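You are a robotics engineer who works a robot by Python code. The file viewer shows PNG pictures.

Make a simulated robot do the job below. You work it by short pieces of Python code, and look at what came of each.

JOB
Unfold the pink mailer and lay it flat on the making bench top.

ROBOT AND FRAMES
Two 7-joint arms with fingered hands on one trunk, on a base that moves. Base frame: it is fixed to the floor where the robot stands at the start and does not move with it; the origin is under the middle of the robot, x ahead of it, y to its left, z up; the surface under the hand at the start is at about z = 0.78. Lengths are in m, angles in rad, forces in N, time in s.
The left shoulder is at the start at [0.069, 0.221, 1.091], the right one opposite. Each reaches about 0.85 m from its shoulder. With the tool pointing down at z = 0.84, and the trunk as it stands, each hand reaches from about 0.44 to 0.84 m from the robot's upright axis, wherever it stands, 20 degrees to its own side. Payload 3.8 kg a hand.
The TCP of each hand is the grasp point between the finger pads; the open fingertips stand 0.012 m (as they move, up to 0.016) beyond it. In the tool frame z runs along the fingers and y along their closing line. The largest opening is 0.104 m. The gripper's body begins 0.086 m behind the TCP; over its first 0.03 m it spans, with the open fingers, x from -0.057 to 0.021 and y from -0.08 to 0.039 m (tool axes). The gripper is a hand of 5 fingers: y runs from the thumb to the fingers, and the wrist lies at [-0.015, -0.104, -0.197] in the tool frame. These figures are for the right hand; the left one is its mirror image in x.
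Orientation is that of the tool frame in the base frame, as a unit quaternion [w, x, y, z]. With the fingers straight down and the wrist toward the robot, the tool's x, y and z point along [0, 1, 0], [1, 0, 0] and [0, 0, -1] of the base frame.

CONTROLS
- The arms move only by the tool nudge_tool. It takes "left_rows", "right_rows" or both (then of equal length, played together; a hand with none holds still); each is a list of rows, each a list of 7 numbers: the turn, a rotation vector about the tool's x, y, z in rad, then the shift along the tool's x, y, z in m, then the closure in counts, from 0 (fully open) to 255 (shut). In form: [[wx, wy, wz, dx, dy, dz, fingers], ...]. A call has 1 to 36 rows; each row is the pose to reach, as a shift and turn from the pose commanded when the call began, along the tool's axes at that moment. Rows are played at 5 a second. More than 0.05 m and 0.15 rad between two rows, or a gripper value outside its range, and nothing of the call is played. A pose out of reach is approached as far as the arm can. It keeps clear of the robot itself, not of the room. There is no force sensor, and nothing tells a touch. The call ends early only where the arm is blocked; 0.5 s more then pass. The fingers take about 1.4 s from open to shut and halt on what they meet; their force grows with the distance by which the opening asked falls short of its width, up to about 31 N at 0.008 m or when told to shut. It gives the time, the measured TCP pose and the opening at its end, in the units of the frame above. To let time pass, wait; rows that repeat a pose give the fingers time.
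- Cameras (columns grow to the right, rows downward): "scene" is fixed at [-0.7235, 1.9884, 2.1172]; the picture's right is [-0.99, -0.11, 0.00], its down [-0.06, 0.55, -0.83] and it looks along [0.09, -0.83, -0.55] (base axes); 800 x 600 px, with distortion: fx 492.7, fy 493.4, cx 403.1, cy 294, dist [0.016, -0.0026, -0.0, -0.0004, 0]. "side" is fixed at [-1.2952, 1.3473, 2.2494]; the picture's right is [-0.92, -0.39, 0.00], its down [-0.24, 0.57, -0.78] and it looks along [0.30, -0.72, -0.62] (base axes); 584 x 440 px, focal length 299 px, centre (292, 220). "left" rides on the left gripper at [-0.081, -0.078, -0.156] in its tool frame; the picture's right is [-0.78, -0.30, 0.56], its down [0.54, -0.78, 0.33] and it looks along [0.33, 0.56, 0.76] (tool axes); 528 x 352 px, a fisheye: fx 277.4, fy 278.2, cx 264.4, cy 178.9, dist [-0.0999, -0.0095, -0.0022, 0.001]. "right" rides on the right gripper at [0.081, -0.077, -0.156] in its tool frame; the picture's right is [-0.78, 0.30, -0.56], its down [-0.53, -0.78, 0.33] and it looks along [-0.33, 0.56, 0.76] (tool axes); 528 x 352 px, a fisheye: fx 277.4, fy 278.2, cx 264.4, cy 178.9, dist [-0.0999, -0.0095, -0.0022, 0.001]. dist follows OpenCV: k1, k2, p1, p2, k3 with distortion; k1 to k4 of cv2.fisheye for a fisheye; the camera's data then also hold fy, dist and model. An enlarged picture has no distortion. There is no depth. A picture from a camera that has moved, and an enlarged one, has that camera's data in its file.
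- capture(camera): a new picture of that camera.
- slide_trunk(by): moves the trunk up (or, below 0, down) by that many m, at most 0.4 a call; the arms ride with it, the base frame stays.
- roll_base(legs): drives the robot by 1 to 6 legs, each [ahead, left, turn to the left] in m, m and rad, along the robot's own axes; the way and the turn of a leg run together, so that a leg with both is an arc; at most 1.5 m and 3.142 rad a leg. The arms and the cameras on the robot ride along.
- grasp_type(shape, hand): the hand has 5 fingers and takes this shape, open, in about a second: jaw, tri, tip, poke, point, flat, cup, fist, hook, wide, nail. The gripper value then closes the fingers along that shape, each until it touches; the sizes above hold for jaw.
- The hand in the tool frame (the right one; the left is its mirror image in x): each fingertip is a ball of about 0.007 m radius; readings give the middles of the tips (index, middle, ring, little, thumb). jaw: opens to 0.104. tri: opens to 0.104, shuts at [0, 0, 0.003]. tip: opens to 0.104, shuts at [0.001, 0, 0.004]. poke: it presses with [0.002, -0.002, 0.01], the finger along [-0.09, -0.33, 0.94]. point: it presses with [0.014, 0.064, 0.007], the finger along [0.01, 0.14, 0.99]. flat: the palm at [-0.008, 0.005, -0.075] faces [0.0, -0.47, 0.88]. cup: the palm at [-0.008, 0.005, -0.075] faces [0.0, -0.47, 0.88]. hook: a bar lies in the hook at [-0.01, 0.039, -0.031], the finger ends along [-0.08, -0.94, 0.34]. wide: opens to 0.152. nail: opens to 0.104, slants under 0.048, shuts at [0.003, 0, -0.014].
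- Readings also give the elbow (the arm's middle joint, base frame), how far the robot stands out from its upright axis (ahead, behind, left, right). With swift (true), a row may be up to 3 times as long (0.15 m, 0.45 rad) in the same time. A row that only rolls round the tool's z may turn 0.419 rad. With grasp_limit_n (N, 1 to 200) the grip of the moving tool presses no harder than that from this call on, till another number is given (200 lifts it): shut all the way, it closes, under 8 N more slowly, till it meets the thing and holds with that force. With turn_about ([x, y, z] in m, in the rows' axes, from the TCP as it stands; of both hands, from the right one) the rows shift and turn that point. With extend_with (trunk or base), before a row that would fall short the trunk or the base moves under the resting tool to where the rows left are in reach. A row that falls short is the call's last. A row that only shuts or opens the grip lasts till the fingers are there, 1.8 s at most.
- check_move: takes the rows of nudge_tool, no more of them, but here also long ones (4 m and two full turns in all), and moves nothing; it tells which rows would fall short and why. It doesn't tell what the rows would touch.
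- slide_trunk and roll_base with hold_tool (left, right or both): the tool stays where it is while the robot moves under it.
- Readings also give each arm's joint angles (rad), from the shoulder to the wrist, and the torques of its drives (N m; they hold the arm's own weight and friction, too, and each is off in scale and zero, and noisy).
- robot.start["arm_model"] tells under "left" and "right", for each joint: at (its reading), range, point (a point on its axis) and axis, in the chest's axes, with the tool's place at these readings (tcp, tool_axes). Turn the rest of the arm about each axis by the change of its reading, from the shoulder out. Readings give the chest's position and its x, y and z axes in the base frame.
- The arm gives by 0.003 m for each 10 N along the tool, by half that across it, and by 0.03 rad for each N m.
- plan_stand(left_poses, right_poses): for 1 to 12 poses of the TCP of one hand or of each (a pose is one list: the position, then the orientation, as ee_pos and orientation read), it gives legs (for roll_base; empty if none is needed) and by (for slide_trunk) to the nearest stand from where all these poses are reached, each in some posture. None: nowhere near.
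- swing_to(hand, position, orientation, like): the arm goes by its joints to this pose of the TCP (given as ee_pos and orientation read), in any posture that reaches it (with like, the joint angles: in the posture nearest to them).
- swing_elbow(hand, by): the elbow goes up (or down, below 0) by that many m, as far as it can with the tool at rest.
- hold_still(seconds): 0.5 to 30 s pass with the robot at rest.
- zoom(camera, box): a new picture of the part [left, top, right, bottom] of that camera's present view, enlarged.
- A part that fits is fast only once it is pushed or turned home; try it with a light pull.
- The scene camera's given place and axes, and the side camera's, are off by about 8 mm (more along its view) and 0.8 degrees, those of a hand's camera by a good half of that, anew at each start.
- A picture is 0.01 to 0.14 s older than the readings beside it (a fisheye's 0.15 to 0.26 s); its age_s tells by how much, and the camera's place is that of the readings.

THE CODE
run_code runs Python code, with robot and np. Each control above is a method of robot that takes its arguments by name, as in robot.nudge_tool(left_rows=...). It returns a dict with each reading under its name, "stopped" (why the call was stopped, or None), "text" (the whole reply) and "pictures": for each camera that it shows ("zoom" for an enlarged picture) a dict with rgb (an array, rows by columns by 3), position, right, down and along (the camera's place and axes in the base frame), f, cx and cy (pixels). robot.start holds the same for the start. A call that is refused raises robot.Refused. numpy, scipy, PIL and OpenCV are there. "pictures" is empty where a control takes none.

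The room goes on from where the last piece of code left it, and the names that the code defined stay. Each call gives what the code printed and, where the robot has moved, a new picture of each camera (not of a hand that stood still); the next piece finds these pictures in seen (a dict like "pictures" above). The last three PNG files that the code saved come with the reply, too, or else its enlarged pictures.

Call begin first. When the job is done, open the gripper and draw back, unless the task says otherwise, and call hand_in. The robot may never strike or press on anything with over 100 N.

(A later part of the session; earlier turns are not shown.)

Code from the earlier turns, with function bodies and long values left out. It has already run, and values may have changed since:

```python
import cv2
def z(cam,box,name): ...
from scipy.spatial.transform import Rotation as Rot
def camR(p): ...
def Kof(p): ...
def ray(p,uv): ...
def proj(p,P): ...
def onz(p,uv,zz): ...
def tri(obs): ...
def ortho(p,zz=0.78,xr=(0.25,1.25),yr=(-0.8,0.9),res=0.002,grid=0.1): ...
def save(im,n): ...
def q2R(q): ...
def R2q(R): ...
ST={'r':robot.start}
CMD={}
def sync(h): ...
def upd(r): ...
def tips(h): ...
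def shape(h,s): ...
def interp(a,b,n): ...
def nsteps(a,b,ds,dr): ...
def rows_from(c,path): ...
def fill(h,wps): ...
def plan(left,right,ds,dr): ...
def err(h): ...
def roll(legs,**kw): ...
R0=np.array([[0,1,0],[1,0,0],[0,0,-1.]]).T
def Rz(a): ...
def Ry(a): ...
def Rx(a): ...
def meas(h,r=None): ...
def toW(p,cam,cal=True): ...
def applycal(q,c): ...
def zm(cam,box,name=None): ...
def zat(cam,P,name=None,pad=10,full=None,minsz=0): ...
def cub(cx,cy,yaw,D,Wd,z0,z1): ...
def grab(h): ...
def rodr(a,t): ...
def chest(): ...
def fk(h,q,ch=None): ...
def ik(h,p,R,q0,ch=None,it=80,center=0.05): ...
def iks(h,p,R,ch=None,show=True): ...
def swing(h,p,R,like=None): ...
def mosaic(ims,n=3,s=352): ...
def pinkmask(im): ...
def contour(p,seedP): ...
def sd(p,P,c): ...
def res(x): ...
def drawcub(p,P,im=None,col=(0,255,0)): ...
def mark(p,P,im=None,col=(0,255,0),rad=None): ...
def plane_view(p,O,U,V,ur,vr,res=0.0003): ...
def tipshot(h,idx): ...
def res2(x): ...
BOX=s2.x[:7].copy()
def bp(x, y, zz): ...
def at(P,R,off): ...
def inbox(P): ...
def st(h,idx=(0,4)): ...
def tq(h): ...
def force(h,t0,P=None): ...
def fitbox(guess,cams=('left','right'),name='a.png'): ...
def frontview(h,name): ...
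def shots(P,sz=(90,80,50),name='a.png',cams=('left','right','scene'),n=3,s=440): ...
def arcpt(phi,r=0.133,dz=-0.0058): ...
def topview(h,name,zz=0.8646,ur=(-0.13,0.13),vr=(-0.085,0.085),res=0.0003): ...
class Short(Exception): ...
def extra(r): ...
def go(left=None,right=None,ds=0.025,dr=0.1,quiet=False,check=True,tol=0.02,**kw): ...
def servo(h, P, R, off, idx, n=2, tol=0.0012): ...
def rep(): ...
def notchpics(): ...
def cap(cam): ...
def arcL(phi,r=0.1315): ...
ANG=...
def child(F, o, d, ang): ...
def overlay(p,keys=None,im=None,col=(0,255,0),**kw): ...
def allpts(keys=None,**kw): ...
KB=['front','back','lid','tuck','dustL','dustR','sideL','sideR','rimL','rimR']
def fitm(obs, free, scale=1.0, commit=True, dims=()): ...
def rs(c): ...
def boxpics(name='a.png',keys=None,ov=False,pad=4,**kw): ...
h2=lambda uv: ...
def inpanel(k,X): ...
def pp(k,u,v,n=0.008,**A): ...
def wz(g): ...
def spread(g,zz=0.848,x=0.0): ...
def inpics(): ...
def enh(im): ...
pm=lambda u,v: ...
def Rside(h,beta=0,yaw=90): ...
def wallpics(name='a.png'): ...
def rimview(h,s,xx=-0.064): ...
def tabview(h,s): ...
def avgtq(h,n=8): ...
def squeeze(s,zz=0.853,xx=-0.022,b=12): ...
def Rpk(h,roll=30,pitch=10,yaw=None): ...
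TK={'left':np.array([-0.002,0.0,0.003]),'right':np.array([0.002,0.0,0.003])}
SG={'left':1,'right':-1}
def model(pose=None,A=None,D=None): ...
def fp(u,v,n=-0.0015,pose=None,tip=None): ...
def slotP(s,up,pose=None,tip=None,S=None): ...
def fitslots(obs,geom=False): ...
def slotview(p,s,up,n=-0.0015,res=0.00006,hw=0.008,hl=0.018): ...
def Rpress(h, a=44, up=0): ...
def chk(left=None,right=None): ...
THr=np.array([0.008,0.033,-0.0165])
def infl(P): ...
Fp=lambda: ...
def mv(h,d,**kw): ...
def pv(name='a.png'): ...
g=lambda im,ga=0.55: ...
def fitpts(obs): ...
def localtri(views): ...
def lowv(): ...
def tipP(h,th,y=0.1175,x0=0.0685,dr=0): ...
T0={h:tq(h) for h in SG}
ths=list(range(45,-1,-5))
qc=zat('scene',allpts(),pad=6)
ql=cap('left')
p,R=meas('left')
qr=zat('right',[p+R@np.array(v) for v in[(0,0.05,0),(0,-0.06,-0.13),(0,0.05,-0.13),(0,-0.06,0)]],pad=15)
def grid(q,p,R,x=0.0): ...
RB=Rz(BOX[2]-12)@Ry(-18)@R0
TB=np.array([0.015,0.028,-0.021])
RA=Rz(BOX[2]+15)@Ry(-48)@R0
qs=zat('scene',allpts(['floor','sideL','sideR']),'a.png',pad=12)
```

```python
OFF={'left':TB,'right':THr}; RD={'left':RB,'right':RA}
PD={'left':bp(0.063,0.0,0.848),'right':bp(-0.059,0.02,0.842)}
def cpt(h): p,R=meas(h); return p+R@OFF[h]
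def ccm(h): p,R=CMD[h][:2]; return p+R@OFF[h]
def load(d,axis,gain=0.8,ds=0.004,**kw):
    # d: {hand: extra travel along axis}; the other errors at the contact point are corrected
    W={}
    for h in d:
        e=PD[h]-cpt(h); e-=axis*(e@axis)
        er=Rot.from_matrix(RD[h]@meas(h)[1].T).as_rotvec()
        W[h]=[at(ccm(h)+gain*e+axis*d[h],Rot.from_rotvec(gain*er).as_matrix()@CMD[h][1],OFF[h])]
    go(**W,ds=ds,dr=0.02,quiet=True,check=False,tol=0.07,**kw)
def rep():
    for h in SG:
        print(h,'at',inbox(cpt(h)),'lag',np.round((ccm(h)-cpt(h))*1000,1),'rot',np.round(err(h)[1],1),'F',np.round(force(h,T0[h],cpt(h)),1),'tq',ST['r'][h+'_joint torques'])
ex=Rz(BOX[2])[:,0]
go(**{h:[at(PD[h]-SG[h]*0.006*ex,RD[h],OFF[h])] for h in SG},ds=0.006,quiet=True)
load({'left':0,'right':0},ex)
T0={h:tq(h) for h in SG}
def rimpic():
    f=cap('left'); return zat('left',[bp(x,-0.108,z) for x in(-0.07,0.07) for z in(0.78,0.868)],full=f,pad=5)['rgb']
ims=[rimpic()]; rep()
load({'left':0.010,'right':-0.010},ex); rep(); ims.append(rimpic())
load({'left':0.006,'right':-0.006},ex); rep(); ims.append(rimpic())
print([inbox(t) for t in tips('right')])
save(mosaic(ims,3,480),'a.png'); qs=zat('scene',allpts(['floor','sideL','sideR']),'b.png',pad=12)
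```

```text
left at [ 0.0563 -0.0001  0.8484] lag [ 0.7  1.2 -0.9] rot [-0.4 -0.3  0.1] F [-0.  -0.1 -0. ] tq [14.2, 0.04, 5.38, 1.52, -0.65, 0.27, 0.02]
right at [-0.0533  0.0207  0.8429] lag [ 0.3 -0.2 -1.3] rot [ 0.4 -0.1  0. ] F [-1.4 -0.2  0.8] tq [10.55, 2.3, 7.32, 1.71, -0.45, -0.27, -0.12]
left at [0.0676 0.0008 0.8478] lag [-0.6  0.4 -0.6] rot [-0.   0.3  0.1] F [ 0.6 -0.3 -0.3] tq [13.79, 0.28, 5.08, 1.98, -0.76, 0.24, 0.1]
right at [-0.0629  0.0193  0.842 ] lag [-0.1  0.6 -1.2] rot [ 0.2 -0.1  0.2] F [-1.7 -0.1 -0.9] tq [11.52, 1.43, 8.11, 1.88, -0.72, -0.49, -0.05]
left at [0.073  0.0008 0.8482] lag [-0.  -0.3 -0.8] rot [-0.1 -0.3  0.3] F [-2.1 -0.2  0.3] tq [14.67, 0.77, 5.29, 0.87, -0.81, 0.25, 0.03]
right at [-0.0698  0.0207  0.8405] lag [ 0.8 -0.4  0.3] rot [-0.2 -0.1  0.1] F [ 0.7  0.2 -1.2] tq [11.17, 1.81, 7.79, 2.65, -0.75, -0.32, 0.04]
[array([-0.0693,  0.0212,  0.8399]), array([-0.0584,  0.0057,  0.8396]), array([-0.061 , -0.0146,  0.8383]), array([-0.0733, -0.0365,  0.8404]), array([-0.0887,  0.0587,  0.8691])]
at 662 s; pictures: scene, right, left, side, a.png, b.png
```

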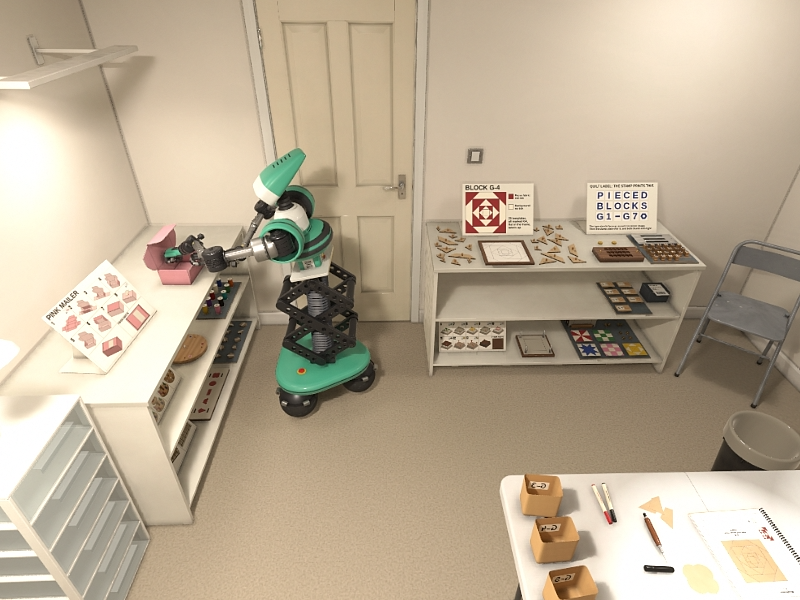

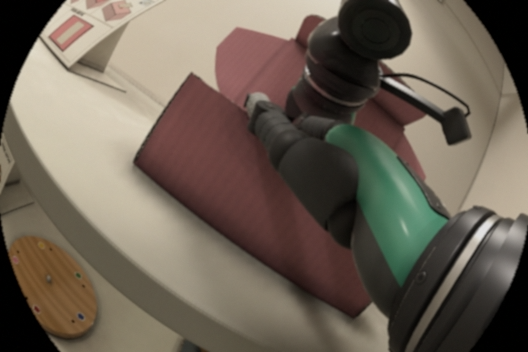

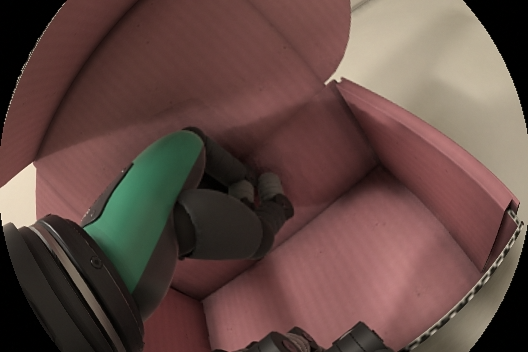

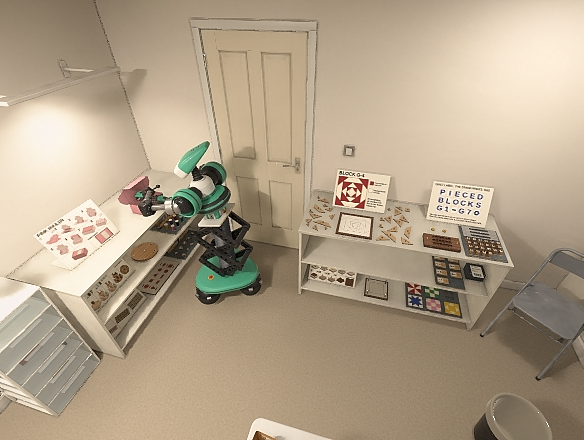

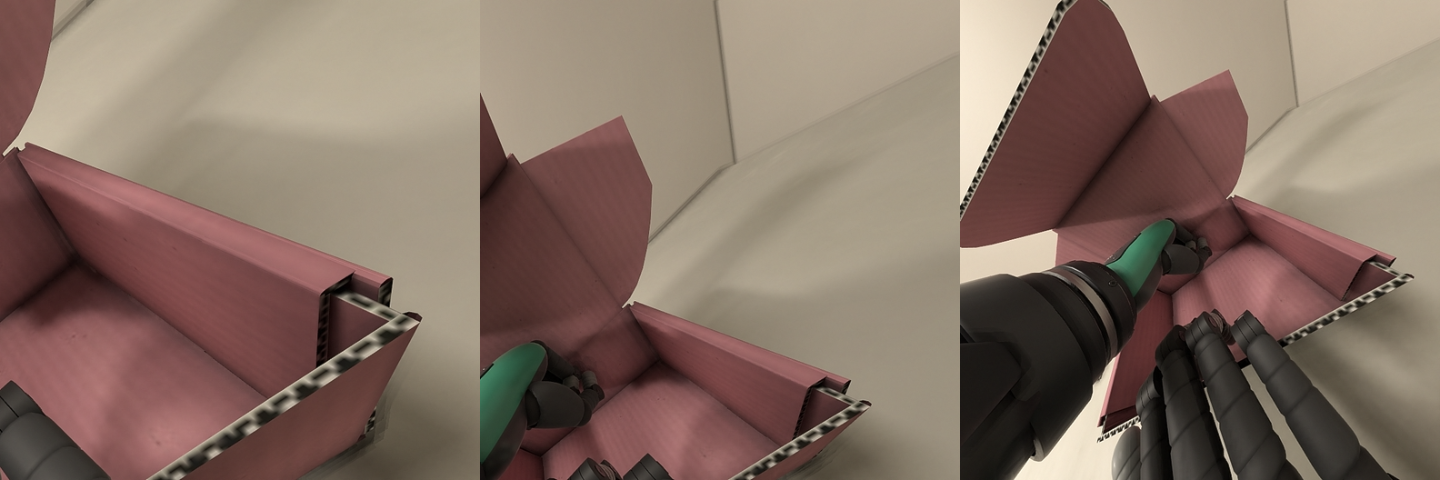

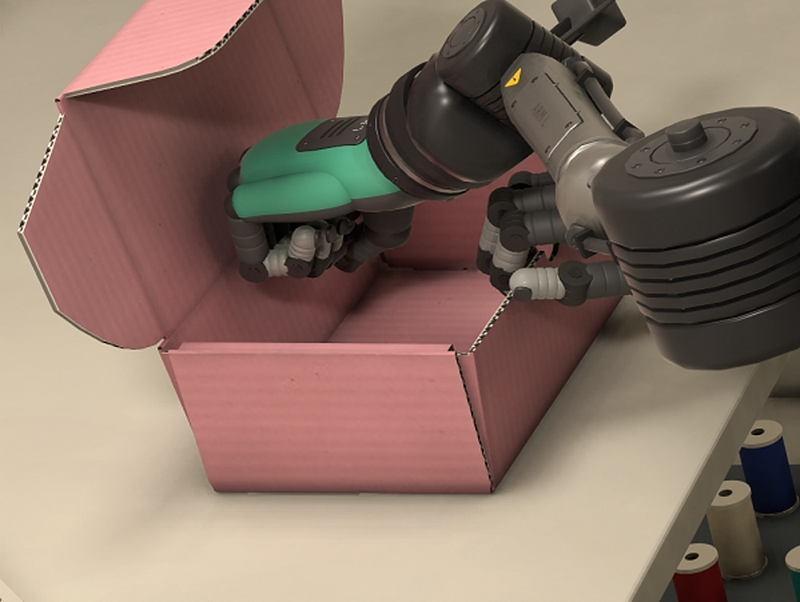

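```python
ql=cap('left'); qr=cap('right')
save(overlay(ql,KB),'a.png'); save(overlay(qr,KB),'b.png')
im=overlay(qs,KB)
for h in SG:
    for t in list(tips(h))+[cpt(h)]:
        cv2.circle(im,tuple(proj(qs,t)[0].round().astype(int)),3,(255,255,0),-1)
save(im,'c.png')
```

```text
at 662 s; pictures: a.png, b.png, c.png
```

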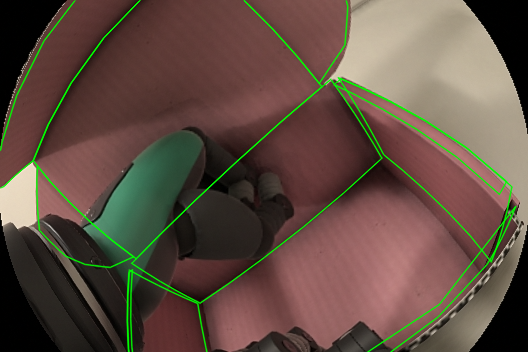

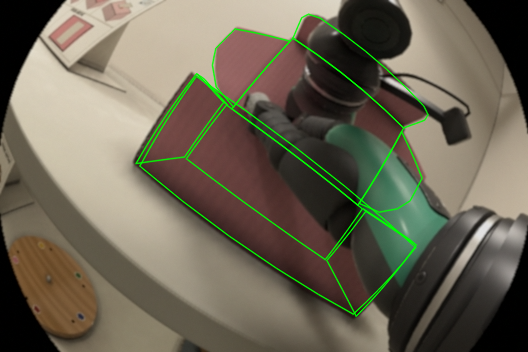

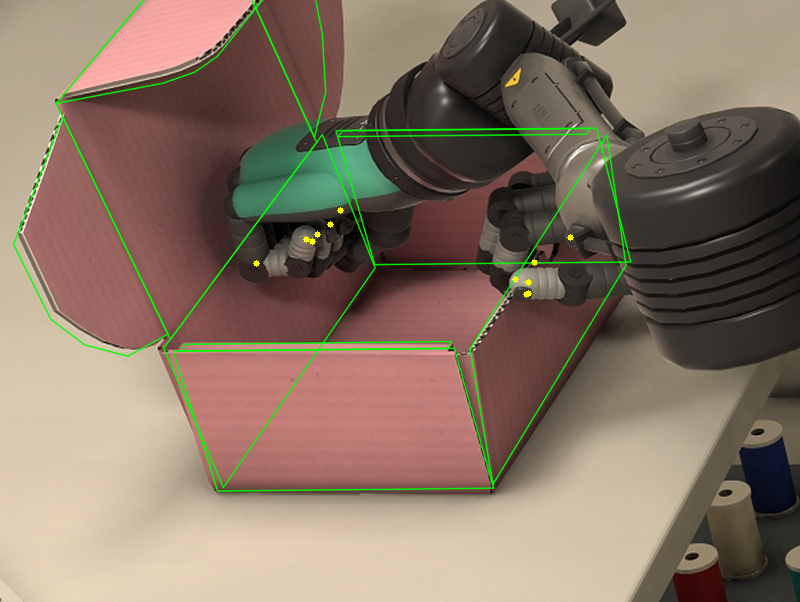

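```python
def rimpic():
    f=cap('left'); return zat('left',[bp(x,-0.108,z) for x in(-0.02,0.07) for z in(0.78,0.868)],full=f,pad=5)['rgb']
def rimL():
    return zat('scene',[bp(x,0.108,z) for x in(-0.08,-0.05) for z in(0.85,0.868)],pad=1,minsz=8)['rgb']
ims=[]
for k in range(3):
    load({'left':0.005,'right':-0.005},ex); rep(); ims.append(rimpic())
print([inbox(t) for t in tips('right')])
save(mosaic(ims,3,480),'a.png'); qs=zat('scene',allpts(['floor','sideL','sideR']),'b.png',pad=12)
```

```text
left at [ 0.0752 -0.0025  0.8488] lag [ 2.8  2.3 -1.5] rot [-0.2 -0.5 -0.1] F [-12.6   0.8   3.3] tq [15.76, 2.57, 5.3, -2.51, -1.34, 0.18, 0.09]
right at [-0.0718  0.0193  0.843 ] lag [-2.2  0.3 -1. ] rot [-0.1  0.1  0.3] F [10.4  3.2 -1.5] tq [9.37, 1.88, 6.0, 5.25, -0.54, -0.14, 0.05]
left at [ 0.0764 -0.0039  0.8495] lag [ 6.6  5.7 -2.9] rot [-0.4 -1.4 -0.2] F [-27.5   1.9   6.2] tq [17.87, 4.96, 6.6, -7.45, -2.16, 0.06, 0.12]
right at [-0.0726  0.0193  0.8429] lag [-6.4  1.  -1.9] rot [-0.1  0.9  0.2] F [21.3  4.4 -0.1] tq [6.28, -0.16, 2.75, 8.32, -0.17, 0.52, 0.01]
left at [ 0.0772 -0.0041  0.85  ] lag [10.8  7.7 -4.1] rot [-0.4 -1.7 -0.3] F [-46.1   2.6  11.6] tq [20.14, 7.71, 6.59, -14.17, -2.97, -0.25, 0.13]
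right at [-0.0743  0.0196  0.843 ] lag [-9.7  1.3 -2.9] rot [-0.2  1.2  0.8] F [35.5  6.4  0.6] tq [2.53, -1.93, -0.85, 12.34, 0.06, 1.38, 0.03]
[array([-0.072 ,  0.0197,  0.8446]), array([-0.0612,  0.0036,  0.8428]), array([-0.0637, -0.0167,  0.8414]), array([-0.0744, -0.0388,  0.8449]), array([-0.0911,  0.0563,  0.8731])]
at 666 s; pictures: scene, right, left, side, a.png, b.png
```

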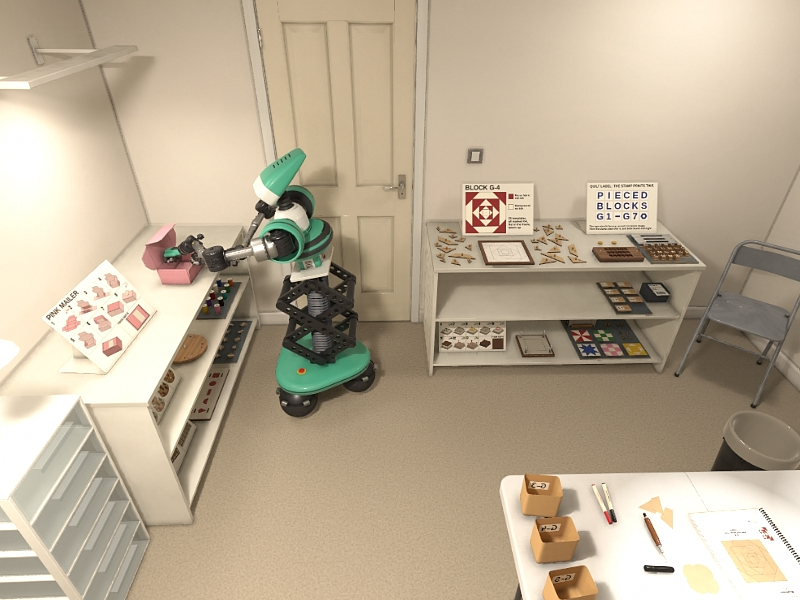

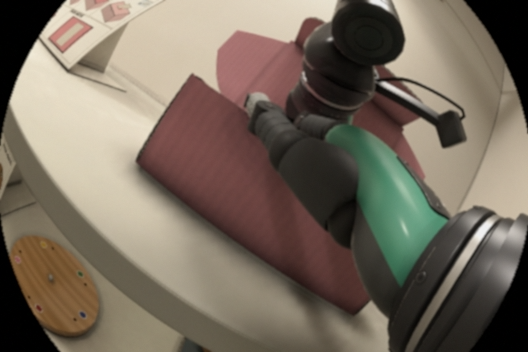

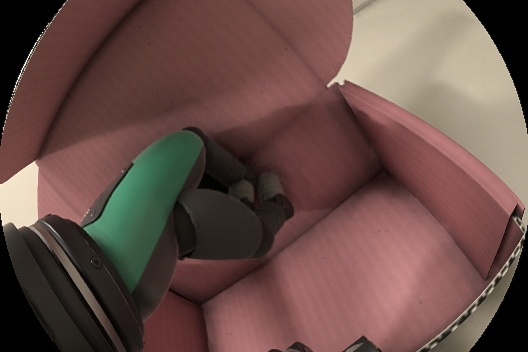

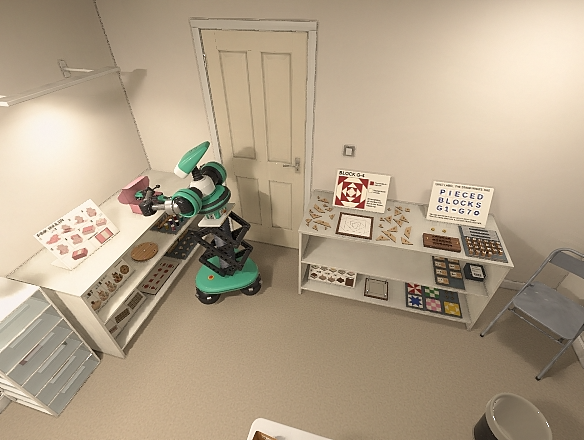

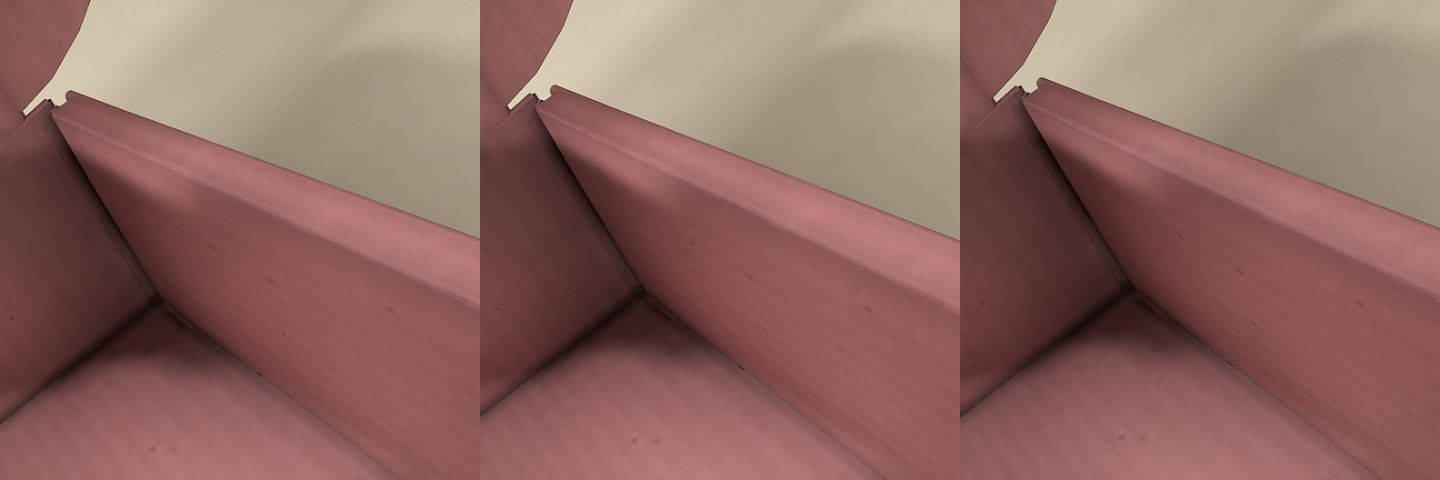

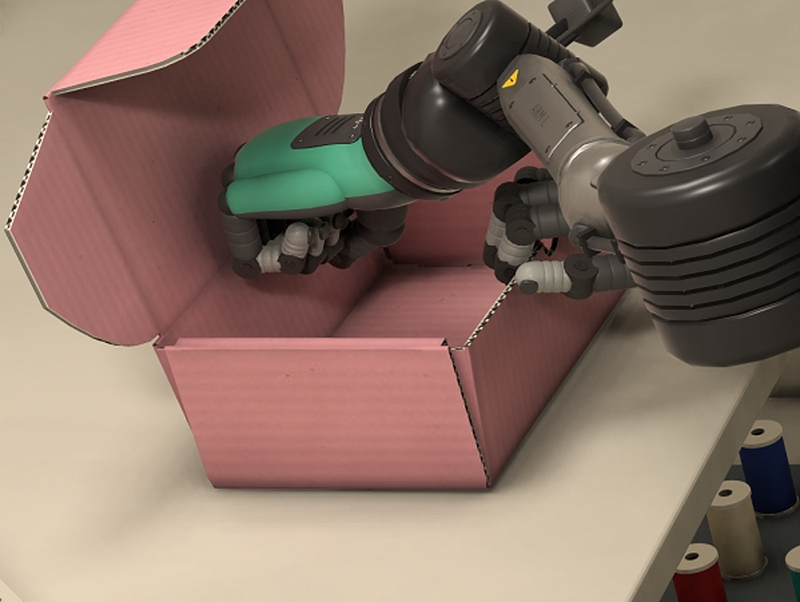

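```python
f=cap('left')
a=zat('left',[bp(x,-0.105,0.783) for x in(0.015,0.06)],full=f,pad=5)['rgb']
b=zat('left',[bp(0.068,-0.109,0.862)],full=f,minsz=36)['rgb']
c=zm('left',[488,180,528,230])['rgb']
d=zat('scene',[bp(-0.07,0.108,0.86)],pad=1,minsz=8)['rgb']; H,Wd=d.shape[:2]; d=d[H//2-70:H//2+70,Wd//2-70:Wd//2+70]
save(g(mosaic([a,b,c,cv2.resize(d,(528,528),interpolation=cv2.INTER_CUBIC)],2,520),0.7),'a.png')
```

```text
at 666 s; pictures: a.png
```

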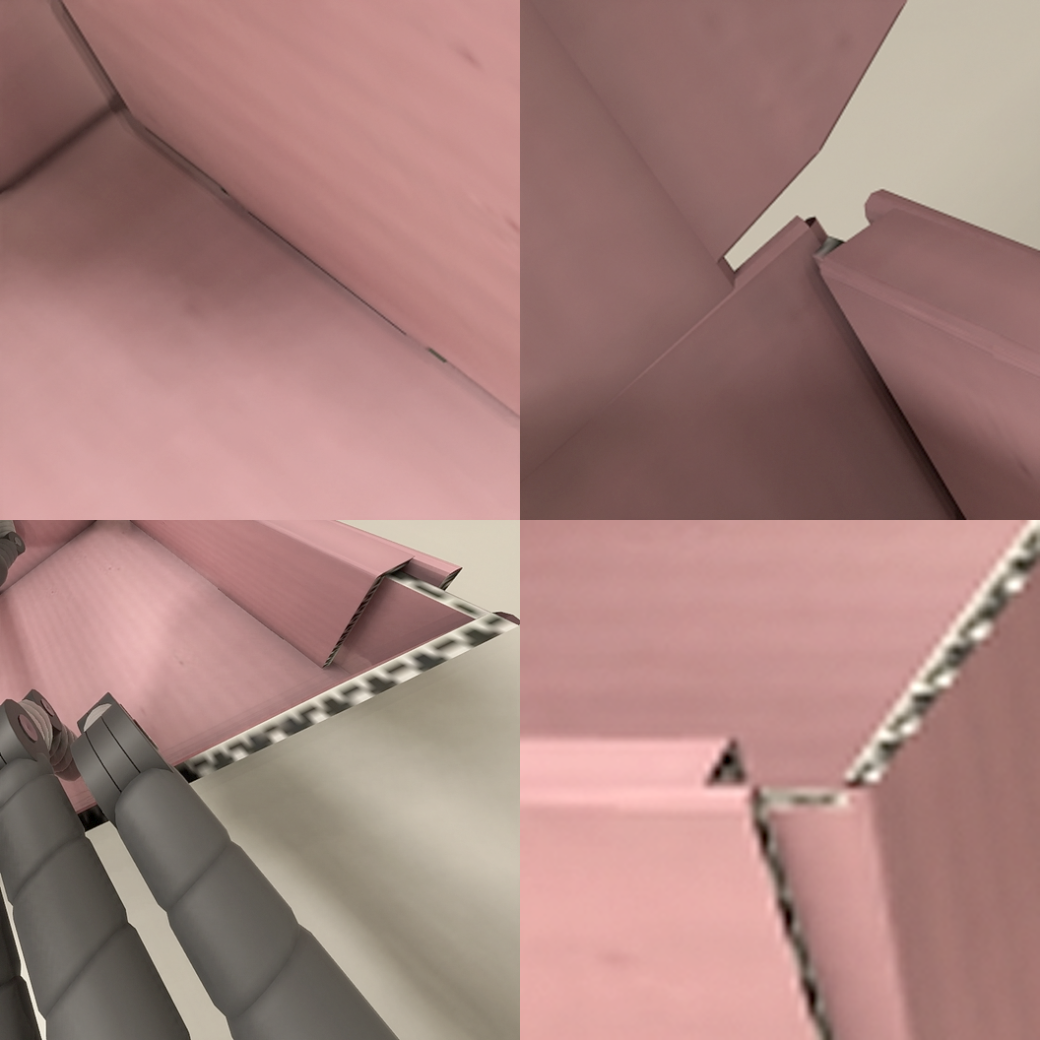

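```python
qc=zm('left',[470,190,528,300],'a.png'); print(qc['rgb'].shape)
Rb=Rz(BOX[2])
im=plane_view(qc,bp(0,-0.1047,0.78),-Rb[:,0],[0,0,1],(0.03,0.095),(-0.005,0.095),res=0.00012); save(g(im,0.7),'b.png')
qd=zat('left',[bp(x,-0.105,z) for x in(0.04,0.08) for z in(0.78,0.87)],pad=5)
im=plane_view(qd,bp(0,-0.1047,0.78),-Rb[:,0],[0,0,1],(-0.095,-0.03),(-0.005,0.095),res=0.00012); save(g(im,0.7),'c.png')
print(inbox(qc['position']))
```

```text
(528, 528, 3)
[-0.0857 -0.0644  0.9445]
at 666 s; pictures: a.png, b.png, c.png
```

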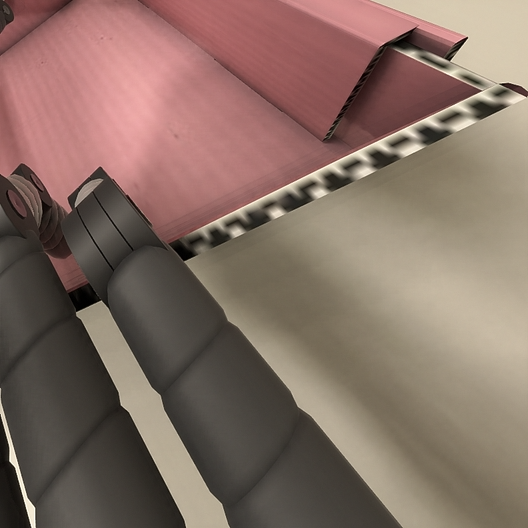

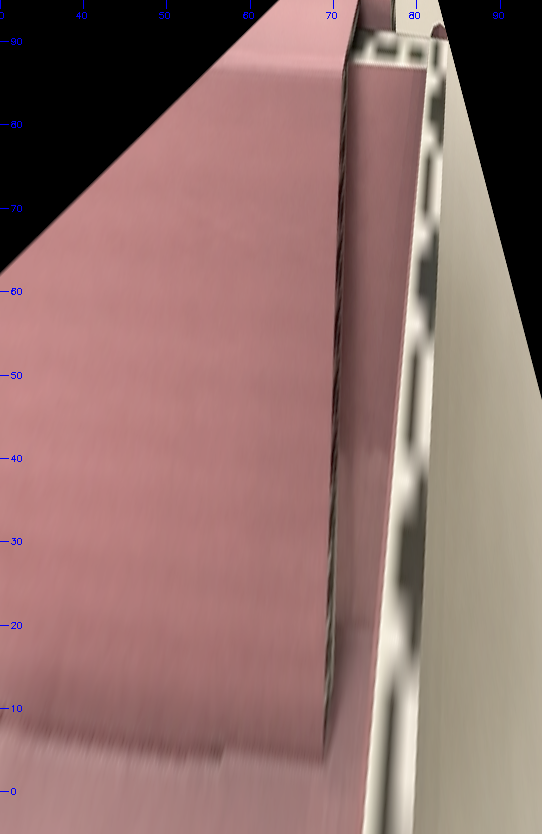

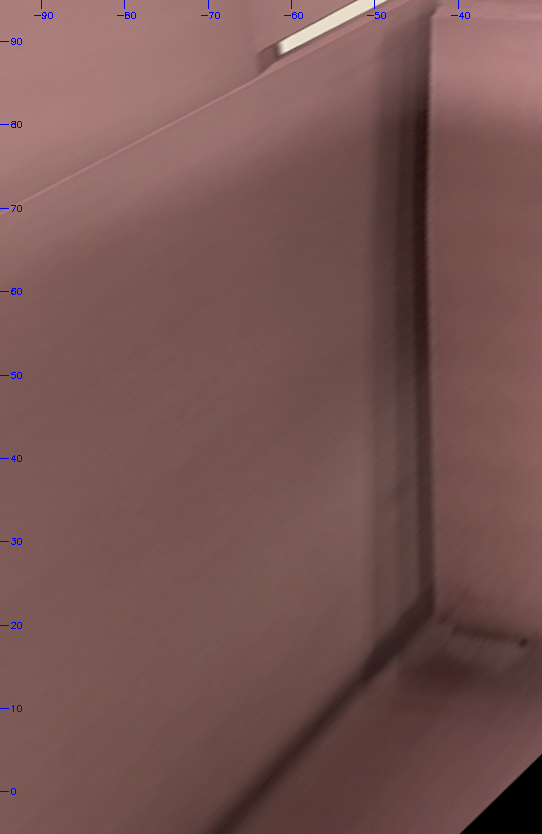

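```python
def tabpic():
    f=cap('left'); a=zat('left',[bp(x,-0.107,0.783) for x in(0.015,0.07)],full=f,pad=5)['rgb']
    b=zm('left',[470,190,528,300])['rgb']; b=cv2.resize(b[0:180,290:470],(528,528),interpolation=cv2.INTER_CUBIC)
    return [a,b]
ims=tabpic()
for k in range(3):
    load({'left':-0.0055,'right':0.0055},ex)
rep(); ims+=tabpic()
save(g(mosaic(ims,2,520),0.7),'a.png')
```

```text
left at [0.0686 0.0037 0.8457] lag [ 2.9  3.5 -2.1] rot [-0.2 -0.7  0.1] F [-7.3 -0.5  2.8] tq [14.89, 1.59, 5.18, -1.62, -0.88, -0.02, 0.06]
right at [-0.0672  0.0221  0.8409] lag [-0.3 -1.6 -2. ] rot [-0.2 -0.1  0.4] F [6.3 3.3 1. ] tq [8.43, 1.81, 5.47, 3.07, -0.15, -0.41, 0.13]
at 669 s; pictures: scene, right, left, side, a.png
```

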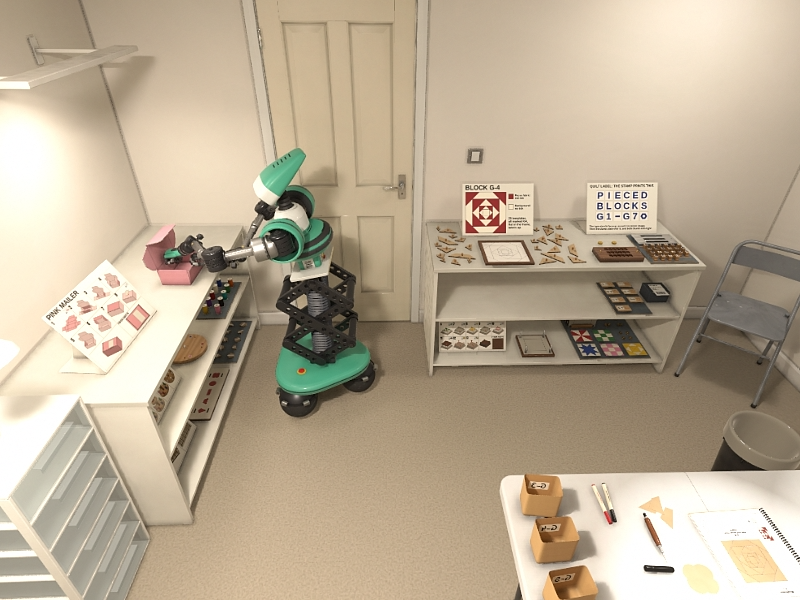

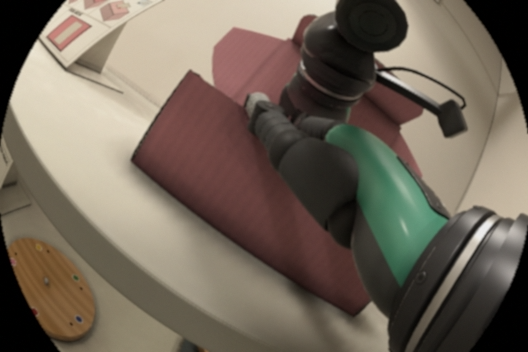

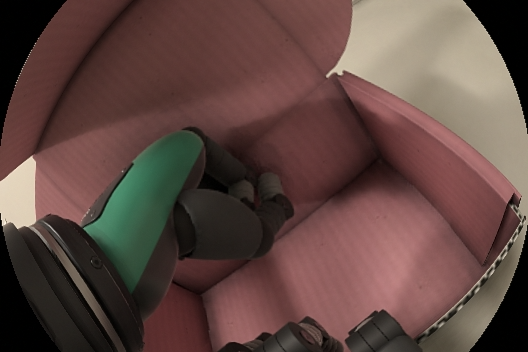

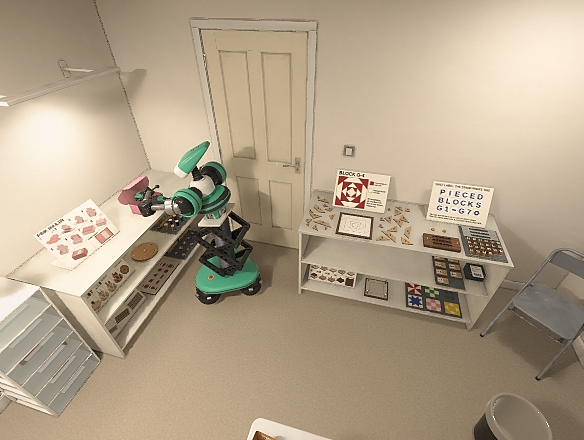

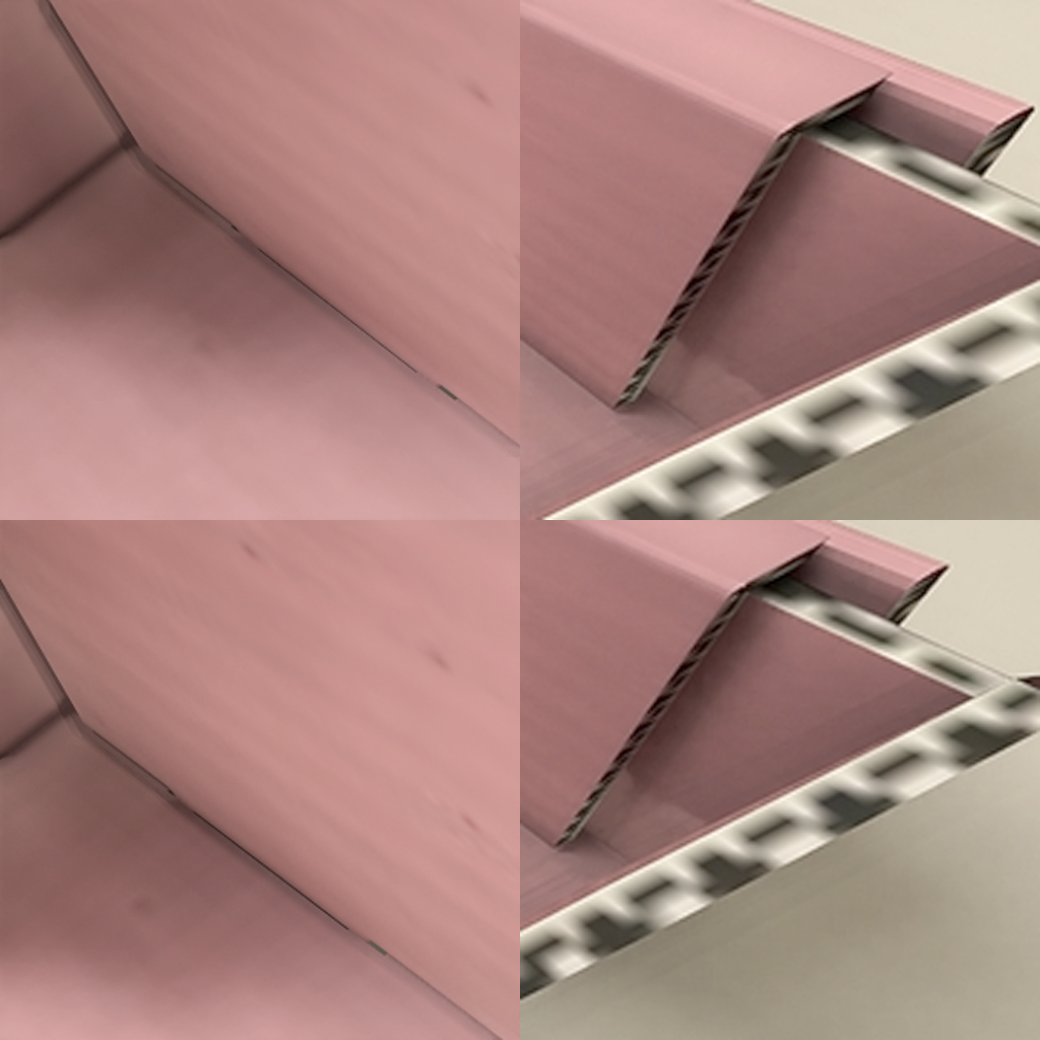

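```python
load({'left':-0.008,'right':0.006},ex)
go(left=[at(bp(0.04,0.0,0.85),RB,TB),at(bp(0.03,0.02,0.91),RB,TB),at(bp(-0.02,0.13,0.93),RB,TB)],right=[at(bp(-0.052,0.02,0.843),RA,THr)],quiet=True)
go(right=[at(bp(-0.05,0.02,0.90),RA,THr),at(bp(-0.05,-0.12,0.93),Rz(40)@Ry(-30)@R0,THr)],quiet=True)
shape('left','jaw'); shape('right','jaw')
TJ={'right':np.array([-0.011,0.0185,0.004]),'left':np.array([0.011,0.0185,0.004])}
W={h:[at(bp(0.0,SG[h]*0.10,0.915),Rside(h,25),TJ[h])+(200,)] for h in SG}
chk(**W)
go(**W)
for h in SG: print(h,np.round(ST['r'][h+'_fingertips'],4),ST['r'][h+'_elbow'],np.round(ST['r'][h+'_joint angles'],2))
qc=zat('scene',allpts(),pad=6); save(overlay(qc,KB),'a.png')
ql=cap('left'); qr=cap('right'); save(overlay(ql,KB),'b.png'); save(overlay(qr,KB),'c.png')
```

```text
every row is in reach
left p [ 0.5949 -0.0127  0.9121] err [ 0.1 -0.3  1.3] [-0.  -0.1  0.3] w 0.0226
right p [ 0.5927 -0.2486  0.9104] err [-1.3  0.7 -0.4] [-0.1 -0.2  0. ] w 0.0233
left [[-0.0059  0.0156  0.0035]
 [ 0.0108  0.0159  0.0032]
 [ 0.0271  0.019   0.0001]
 [ 0.0429  0.0207 -0.0123]
 [ 0.     -0.0157  0.0017]] [0.2556, 0.2886, 1.043] [ 1.57  0.51 -1.28  0.91  2.36 -1.27 -1.36]
right [[ 0.0054  0.0181  0.0042]
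 [-0.0101  0.0197  0.0042]
 [-0.0271  0.0185 -0.0004]
 [-0.0424  0.0212 -0.0121]
 [-0.0001 -0.0176  0.0022]] [0.3409, -0.402, 1.1198] [ 1.96  0.56 -2.21  0.82  0.05  1.33  1.39]
at 682 s; pictures: scene, right, left, side, a.png, b.png, c.png
```

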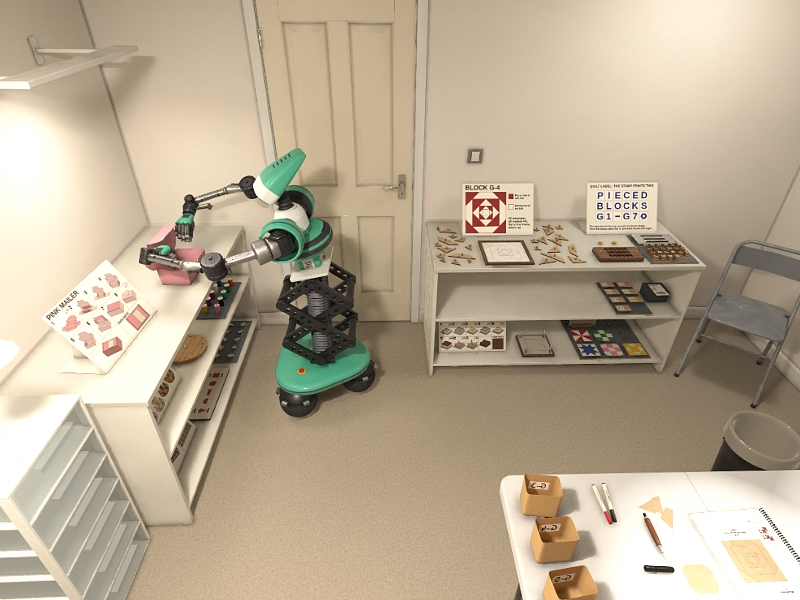

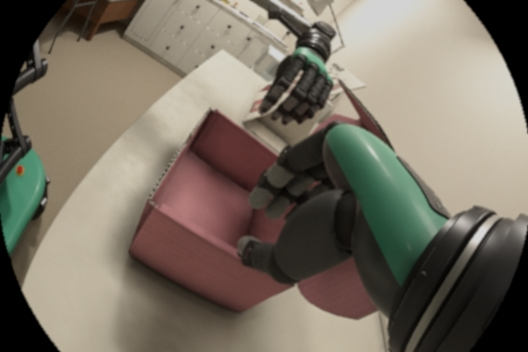

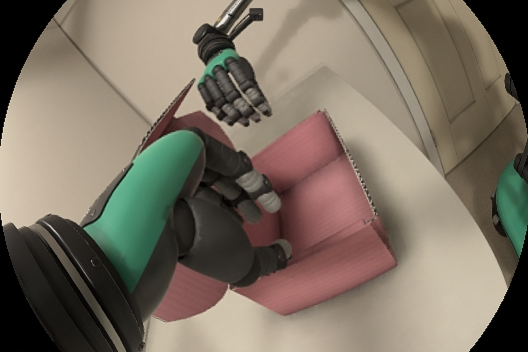

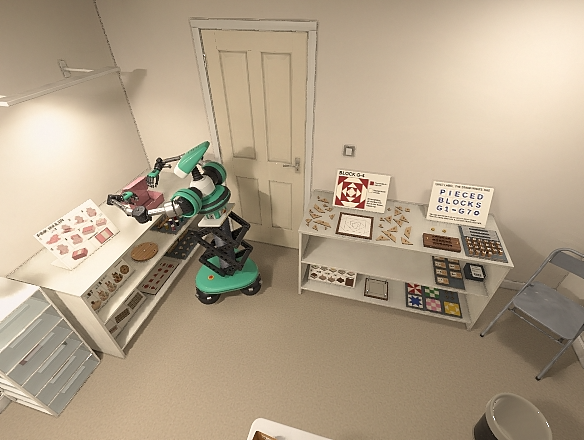

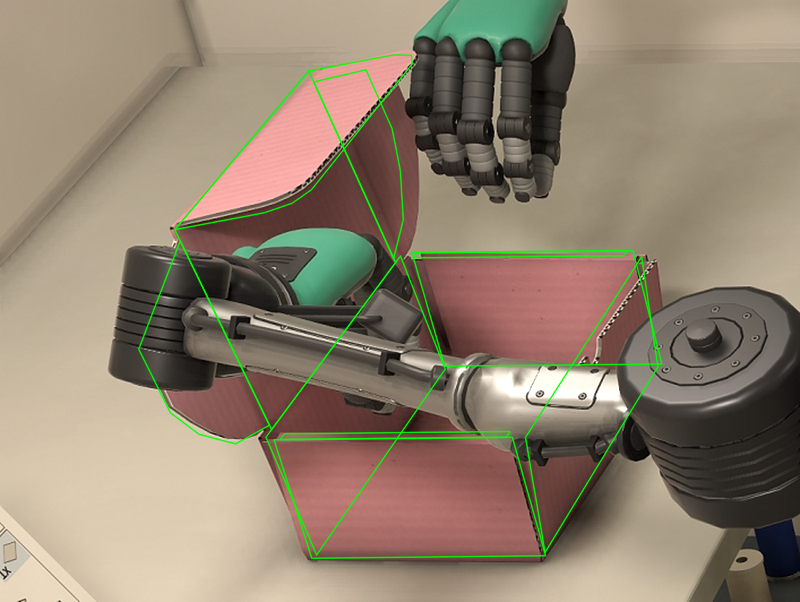

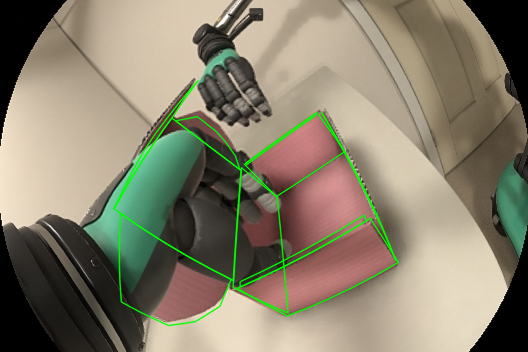

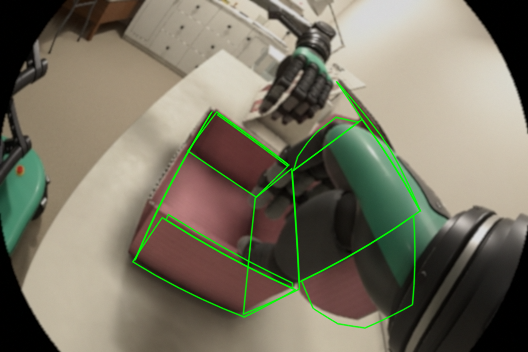

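```python
fitm([(ql,'sideL',3,(397,263)),(ql,'sideL',2,(377,222)),(ql,'sideL',0,(285,314)),(ql,'sideL',1,(233,288)),(ql,'sideR',1,(321,110)),
 (qr,'sideR',0,(130,255)),(qr,'sideR',1,(153,207)),(qr,'sideR',3,(239,310)),(qr,'sideR',2,(292,284)),(qr,'sideL',2,(214,109))],['pose'])
go(**{h:[(CMD[h][0],CMD[h][1],182)] for h in SG},quiet=True)
OFF={h:np.array(ST['r'][h+'_fingertips'])[:3].mean(0) for h in SG}; print(OFF)
RD={h:Rside(h,27) for h in SG}; PD={h:bp(0.0,SG[h]*0.091,0.854) for h in SG}
go(**{h:[at(PD[h]+[0,0,0.04],RD[h],OFF[h]),at(PD[h],RD[h],OFF[h])] for h in SG},ds=0.012)
ey=Rz(BOX[2])[:,1]
load({'left':0,'right':0},ey)
T0={h:tq(h) for h in SG}
for h in SG: print([inbox(t) for t in tips(h)])
def fv(name='a.png'):
    ims=[]
    for h in SG:
        T=tips(h); q=zat(h,[T[0],T[4],T[0]+[0,0,0.03]],pad=20)
        ims.append(g(plane_view(q,bp(inbox(T[0])[0],0,0),Rz(BOX[2])[:,1],[0,0,1],sorted((SG[h]*0.07,SG[h]*0.14)),(0.83,0.90),res=0.00014),0.7))
    save(np.hstack([i[:500,:500] for i in ims]),name)
fv()
```

```text
pose [ 0.601  -0.1275 -1.5775] {} {} res [4.1 3.6 3.7 5.2 0.6 2.2 3.3 3.4 3.  2.2]
{'left': array([0.011 , 0.022 , 0.0028]), 'right': array([-0.0105,  0.0216,  0.0022])}
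left p [ 0.592  -0.0155  0.8483] err [-1.1 -0.1  1.8] [-0.1  0.   0.2] w 0.0289
right p [ 0.5862 -0.2389  0.8476] err [-1.2 -0.4  1.5] [-0.2  0.1 -0. ] w 0.0305
[array([-0.0146,  0.0897,  0.8535]), array([0.0015, 0.0902, 0.8529]), array([0.018 , 0.0913, 0.8578]), array([0.0332, 0.0967, 0.869 ]), array([-0.0096,  0.131 ,  0.8335])]
[array([-0.0161, -0.0904,  0.8535]), array([ 0.0014, -0.0903,  0.8534]), array([ 0.0166, -0.0918,  0.8562]), array([ 0.0328, -0.0951,  0.8679]), array([-0.0102, -0.1297,  0.8341])]
at 686 s; pictures: scene, right, left, side, a.png
```

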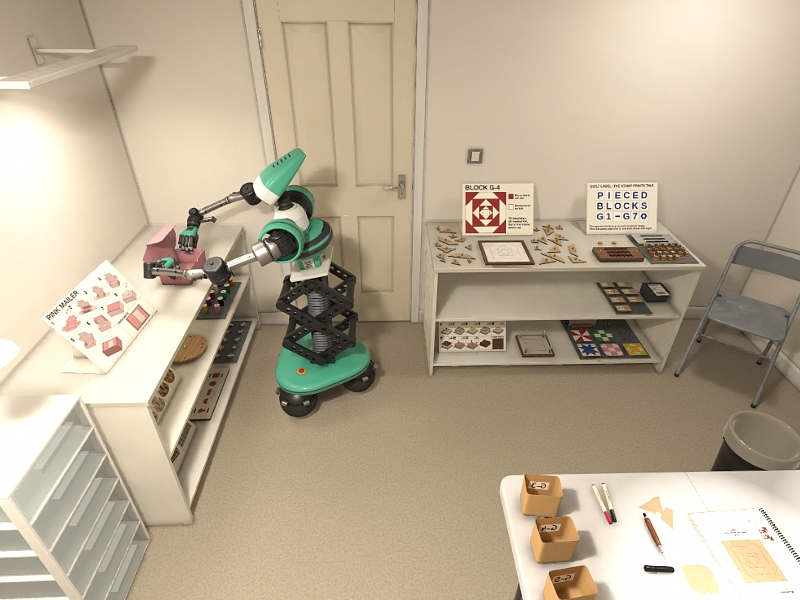

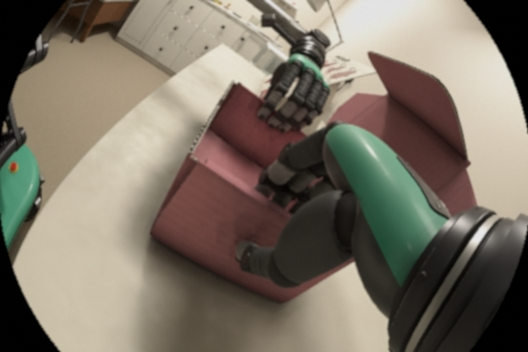

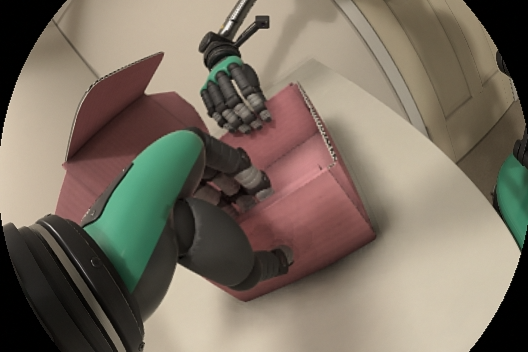

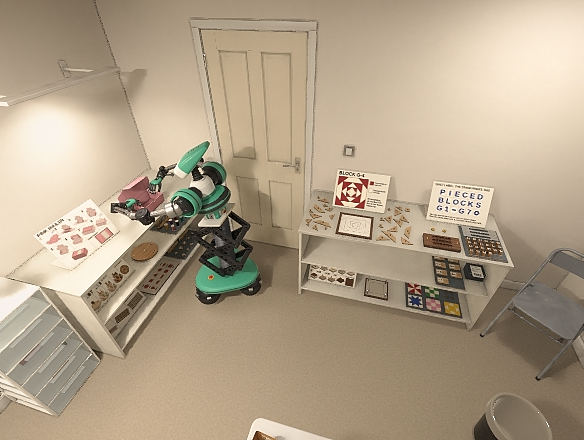

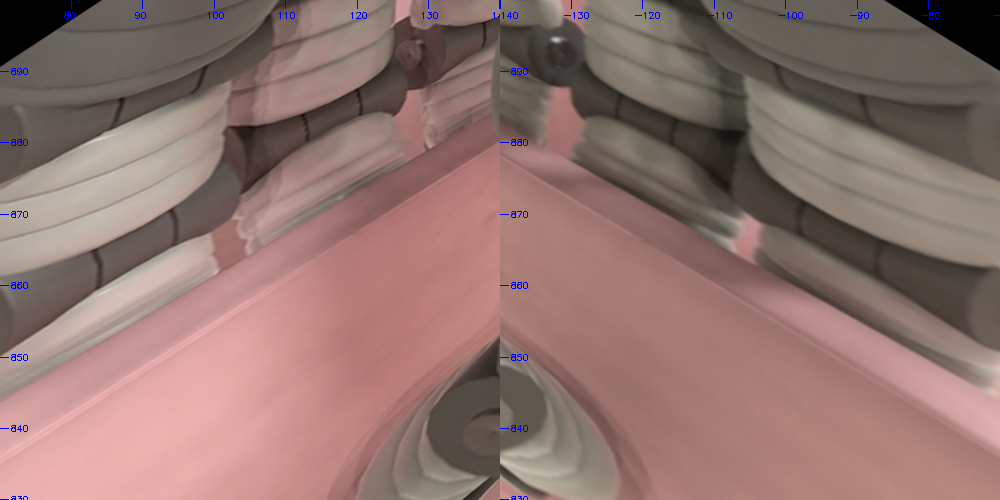

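```python
def footpics():
    out=[]
    for h in SG:
        s=-SG[h]; f=cap(h)
        out.append(g(zat(h,[bp(x,s*0.104,z) for x in(-0.07,0.0) for z in(0.78,0.87)],full=f,pad=4)['rgb'],0.7))
    return out
def rep2():
    for h in SG:
        T=tips(h); print(h,'tips',np.round(np.array([inbox(t) for t in T[:3]])*1000,1).tolist(),'give',np.round((np.array(ST['r'][h+'_fingertips'])[:3].mean(0)-OFF[h])*1000,1),'lag',np.round((ccm(h)-cpt(h))*1000,1),'rot',np.round(err(h)[1],1),'F',np.round(force(h,T0[h],cpt(h)),1),'tq',ST['r'][h+'_joint torques'][4:])
ims=footpics()
for k,d in enumerate((0.006,0.006,0.006)):
    load({'left':d,'right':-d},ey); rep2()
ims+=footpics()
save(mosaic(ims,2,520),'a.png')
```

```text
left tips [[-17.3, 95.7, 851.7], [-1.2, 96.0, 851.1], [15.3, 97.0, 856.0]] give [0. 0. 0.] lag [ 0.6  0.8 -1.1] rot [-0.3  0.   0.1] F [-0.1 -0.2  0.2] tq [0.67, 0.05, -0.08]
right tips [[-16.0, -98.0, 851.2], [1.5, -97.9, 851.1], [16.7, -99.6, 853.9]] give [0. 0. 0.] lag [1.3 1.5 1. ] rot [-0.2  0.1 -0.3] F [-0.6  0.2 -0.5] tq [1.24, 0.05, -0.04]
left tips [[-17.7, 98.8, 853.6], [-1.6, 97.1, 854.3], [14.8, 98.4, 858.0]] give [-0.   1.3  0.2] lag [ 2.   3.6 -2.2] rot [-0.1 -0.1  0. ] F [-0.2 -4.4 -0.5] tq [0.41, 0.04, 0.09]
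right tips [[-18.0, -99.8, 854.8], [-0.4, -99.8, 854.1], [16.0, -100.3, 858.1]] give [0.  1.4 0.2] lag [ 2.1 -1.7 -0.5] rot [-0.3  0.1  0.1] F [ 0.5  4.1 -1. ] tq [0.86, 0.18, 0.01]
left tips [[-18.4, 100.2, 853.2], [-1.0, 100.0, 853.6], [15.1, 100.1, 856.3]] give [-0.6  2.4  0. ] lag [ 2.6  6.7 -1.3] rot [-0.  -0.3 -0.5] F [ -0.9 -11.3   0.1] tq [-0.51, 0.06, 0.07]
right tips [[-17.6, -100.5, 854.1], [-0.2, -99.6, 853.1], [16.0, -101.0, 857.2]] give [-0.5  2.8  1. ] lag [ 2.8 -5.8 -0.7] rot [ 0.  -0.   0.6] F [ 0.3 12.4  0.6] tq [-0.33, -0.22, -0.07]
at 689 s; pictures: scene, right, left, side, a.png
```

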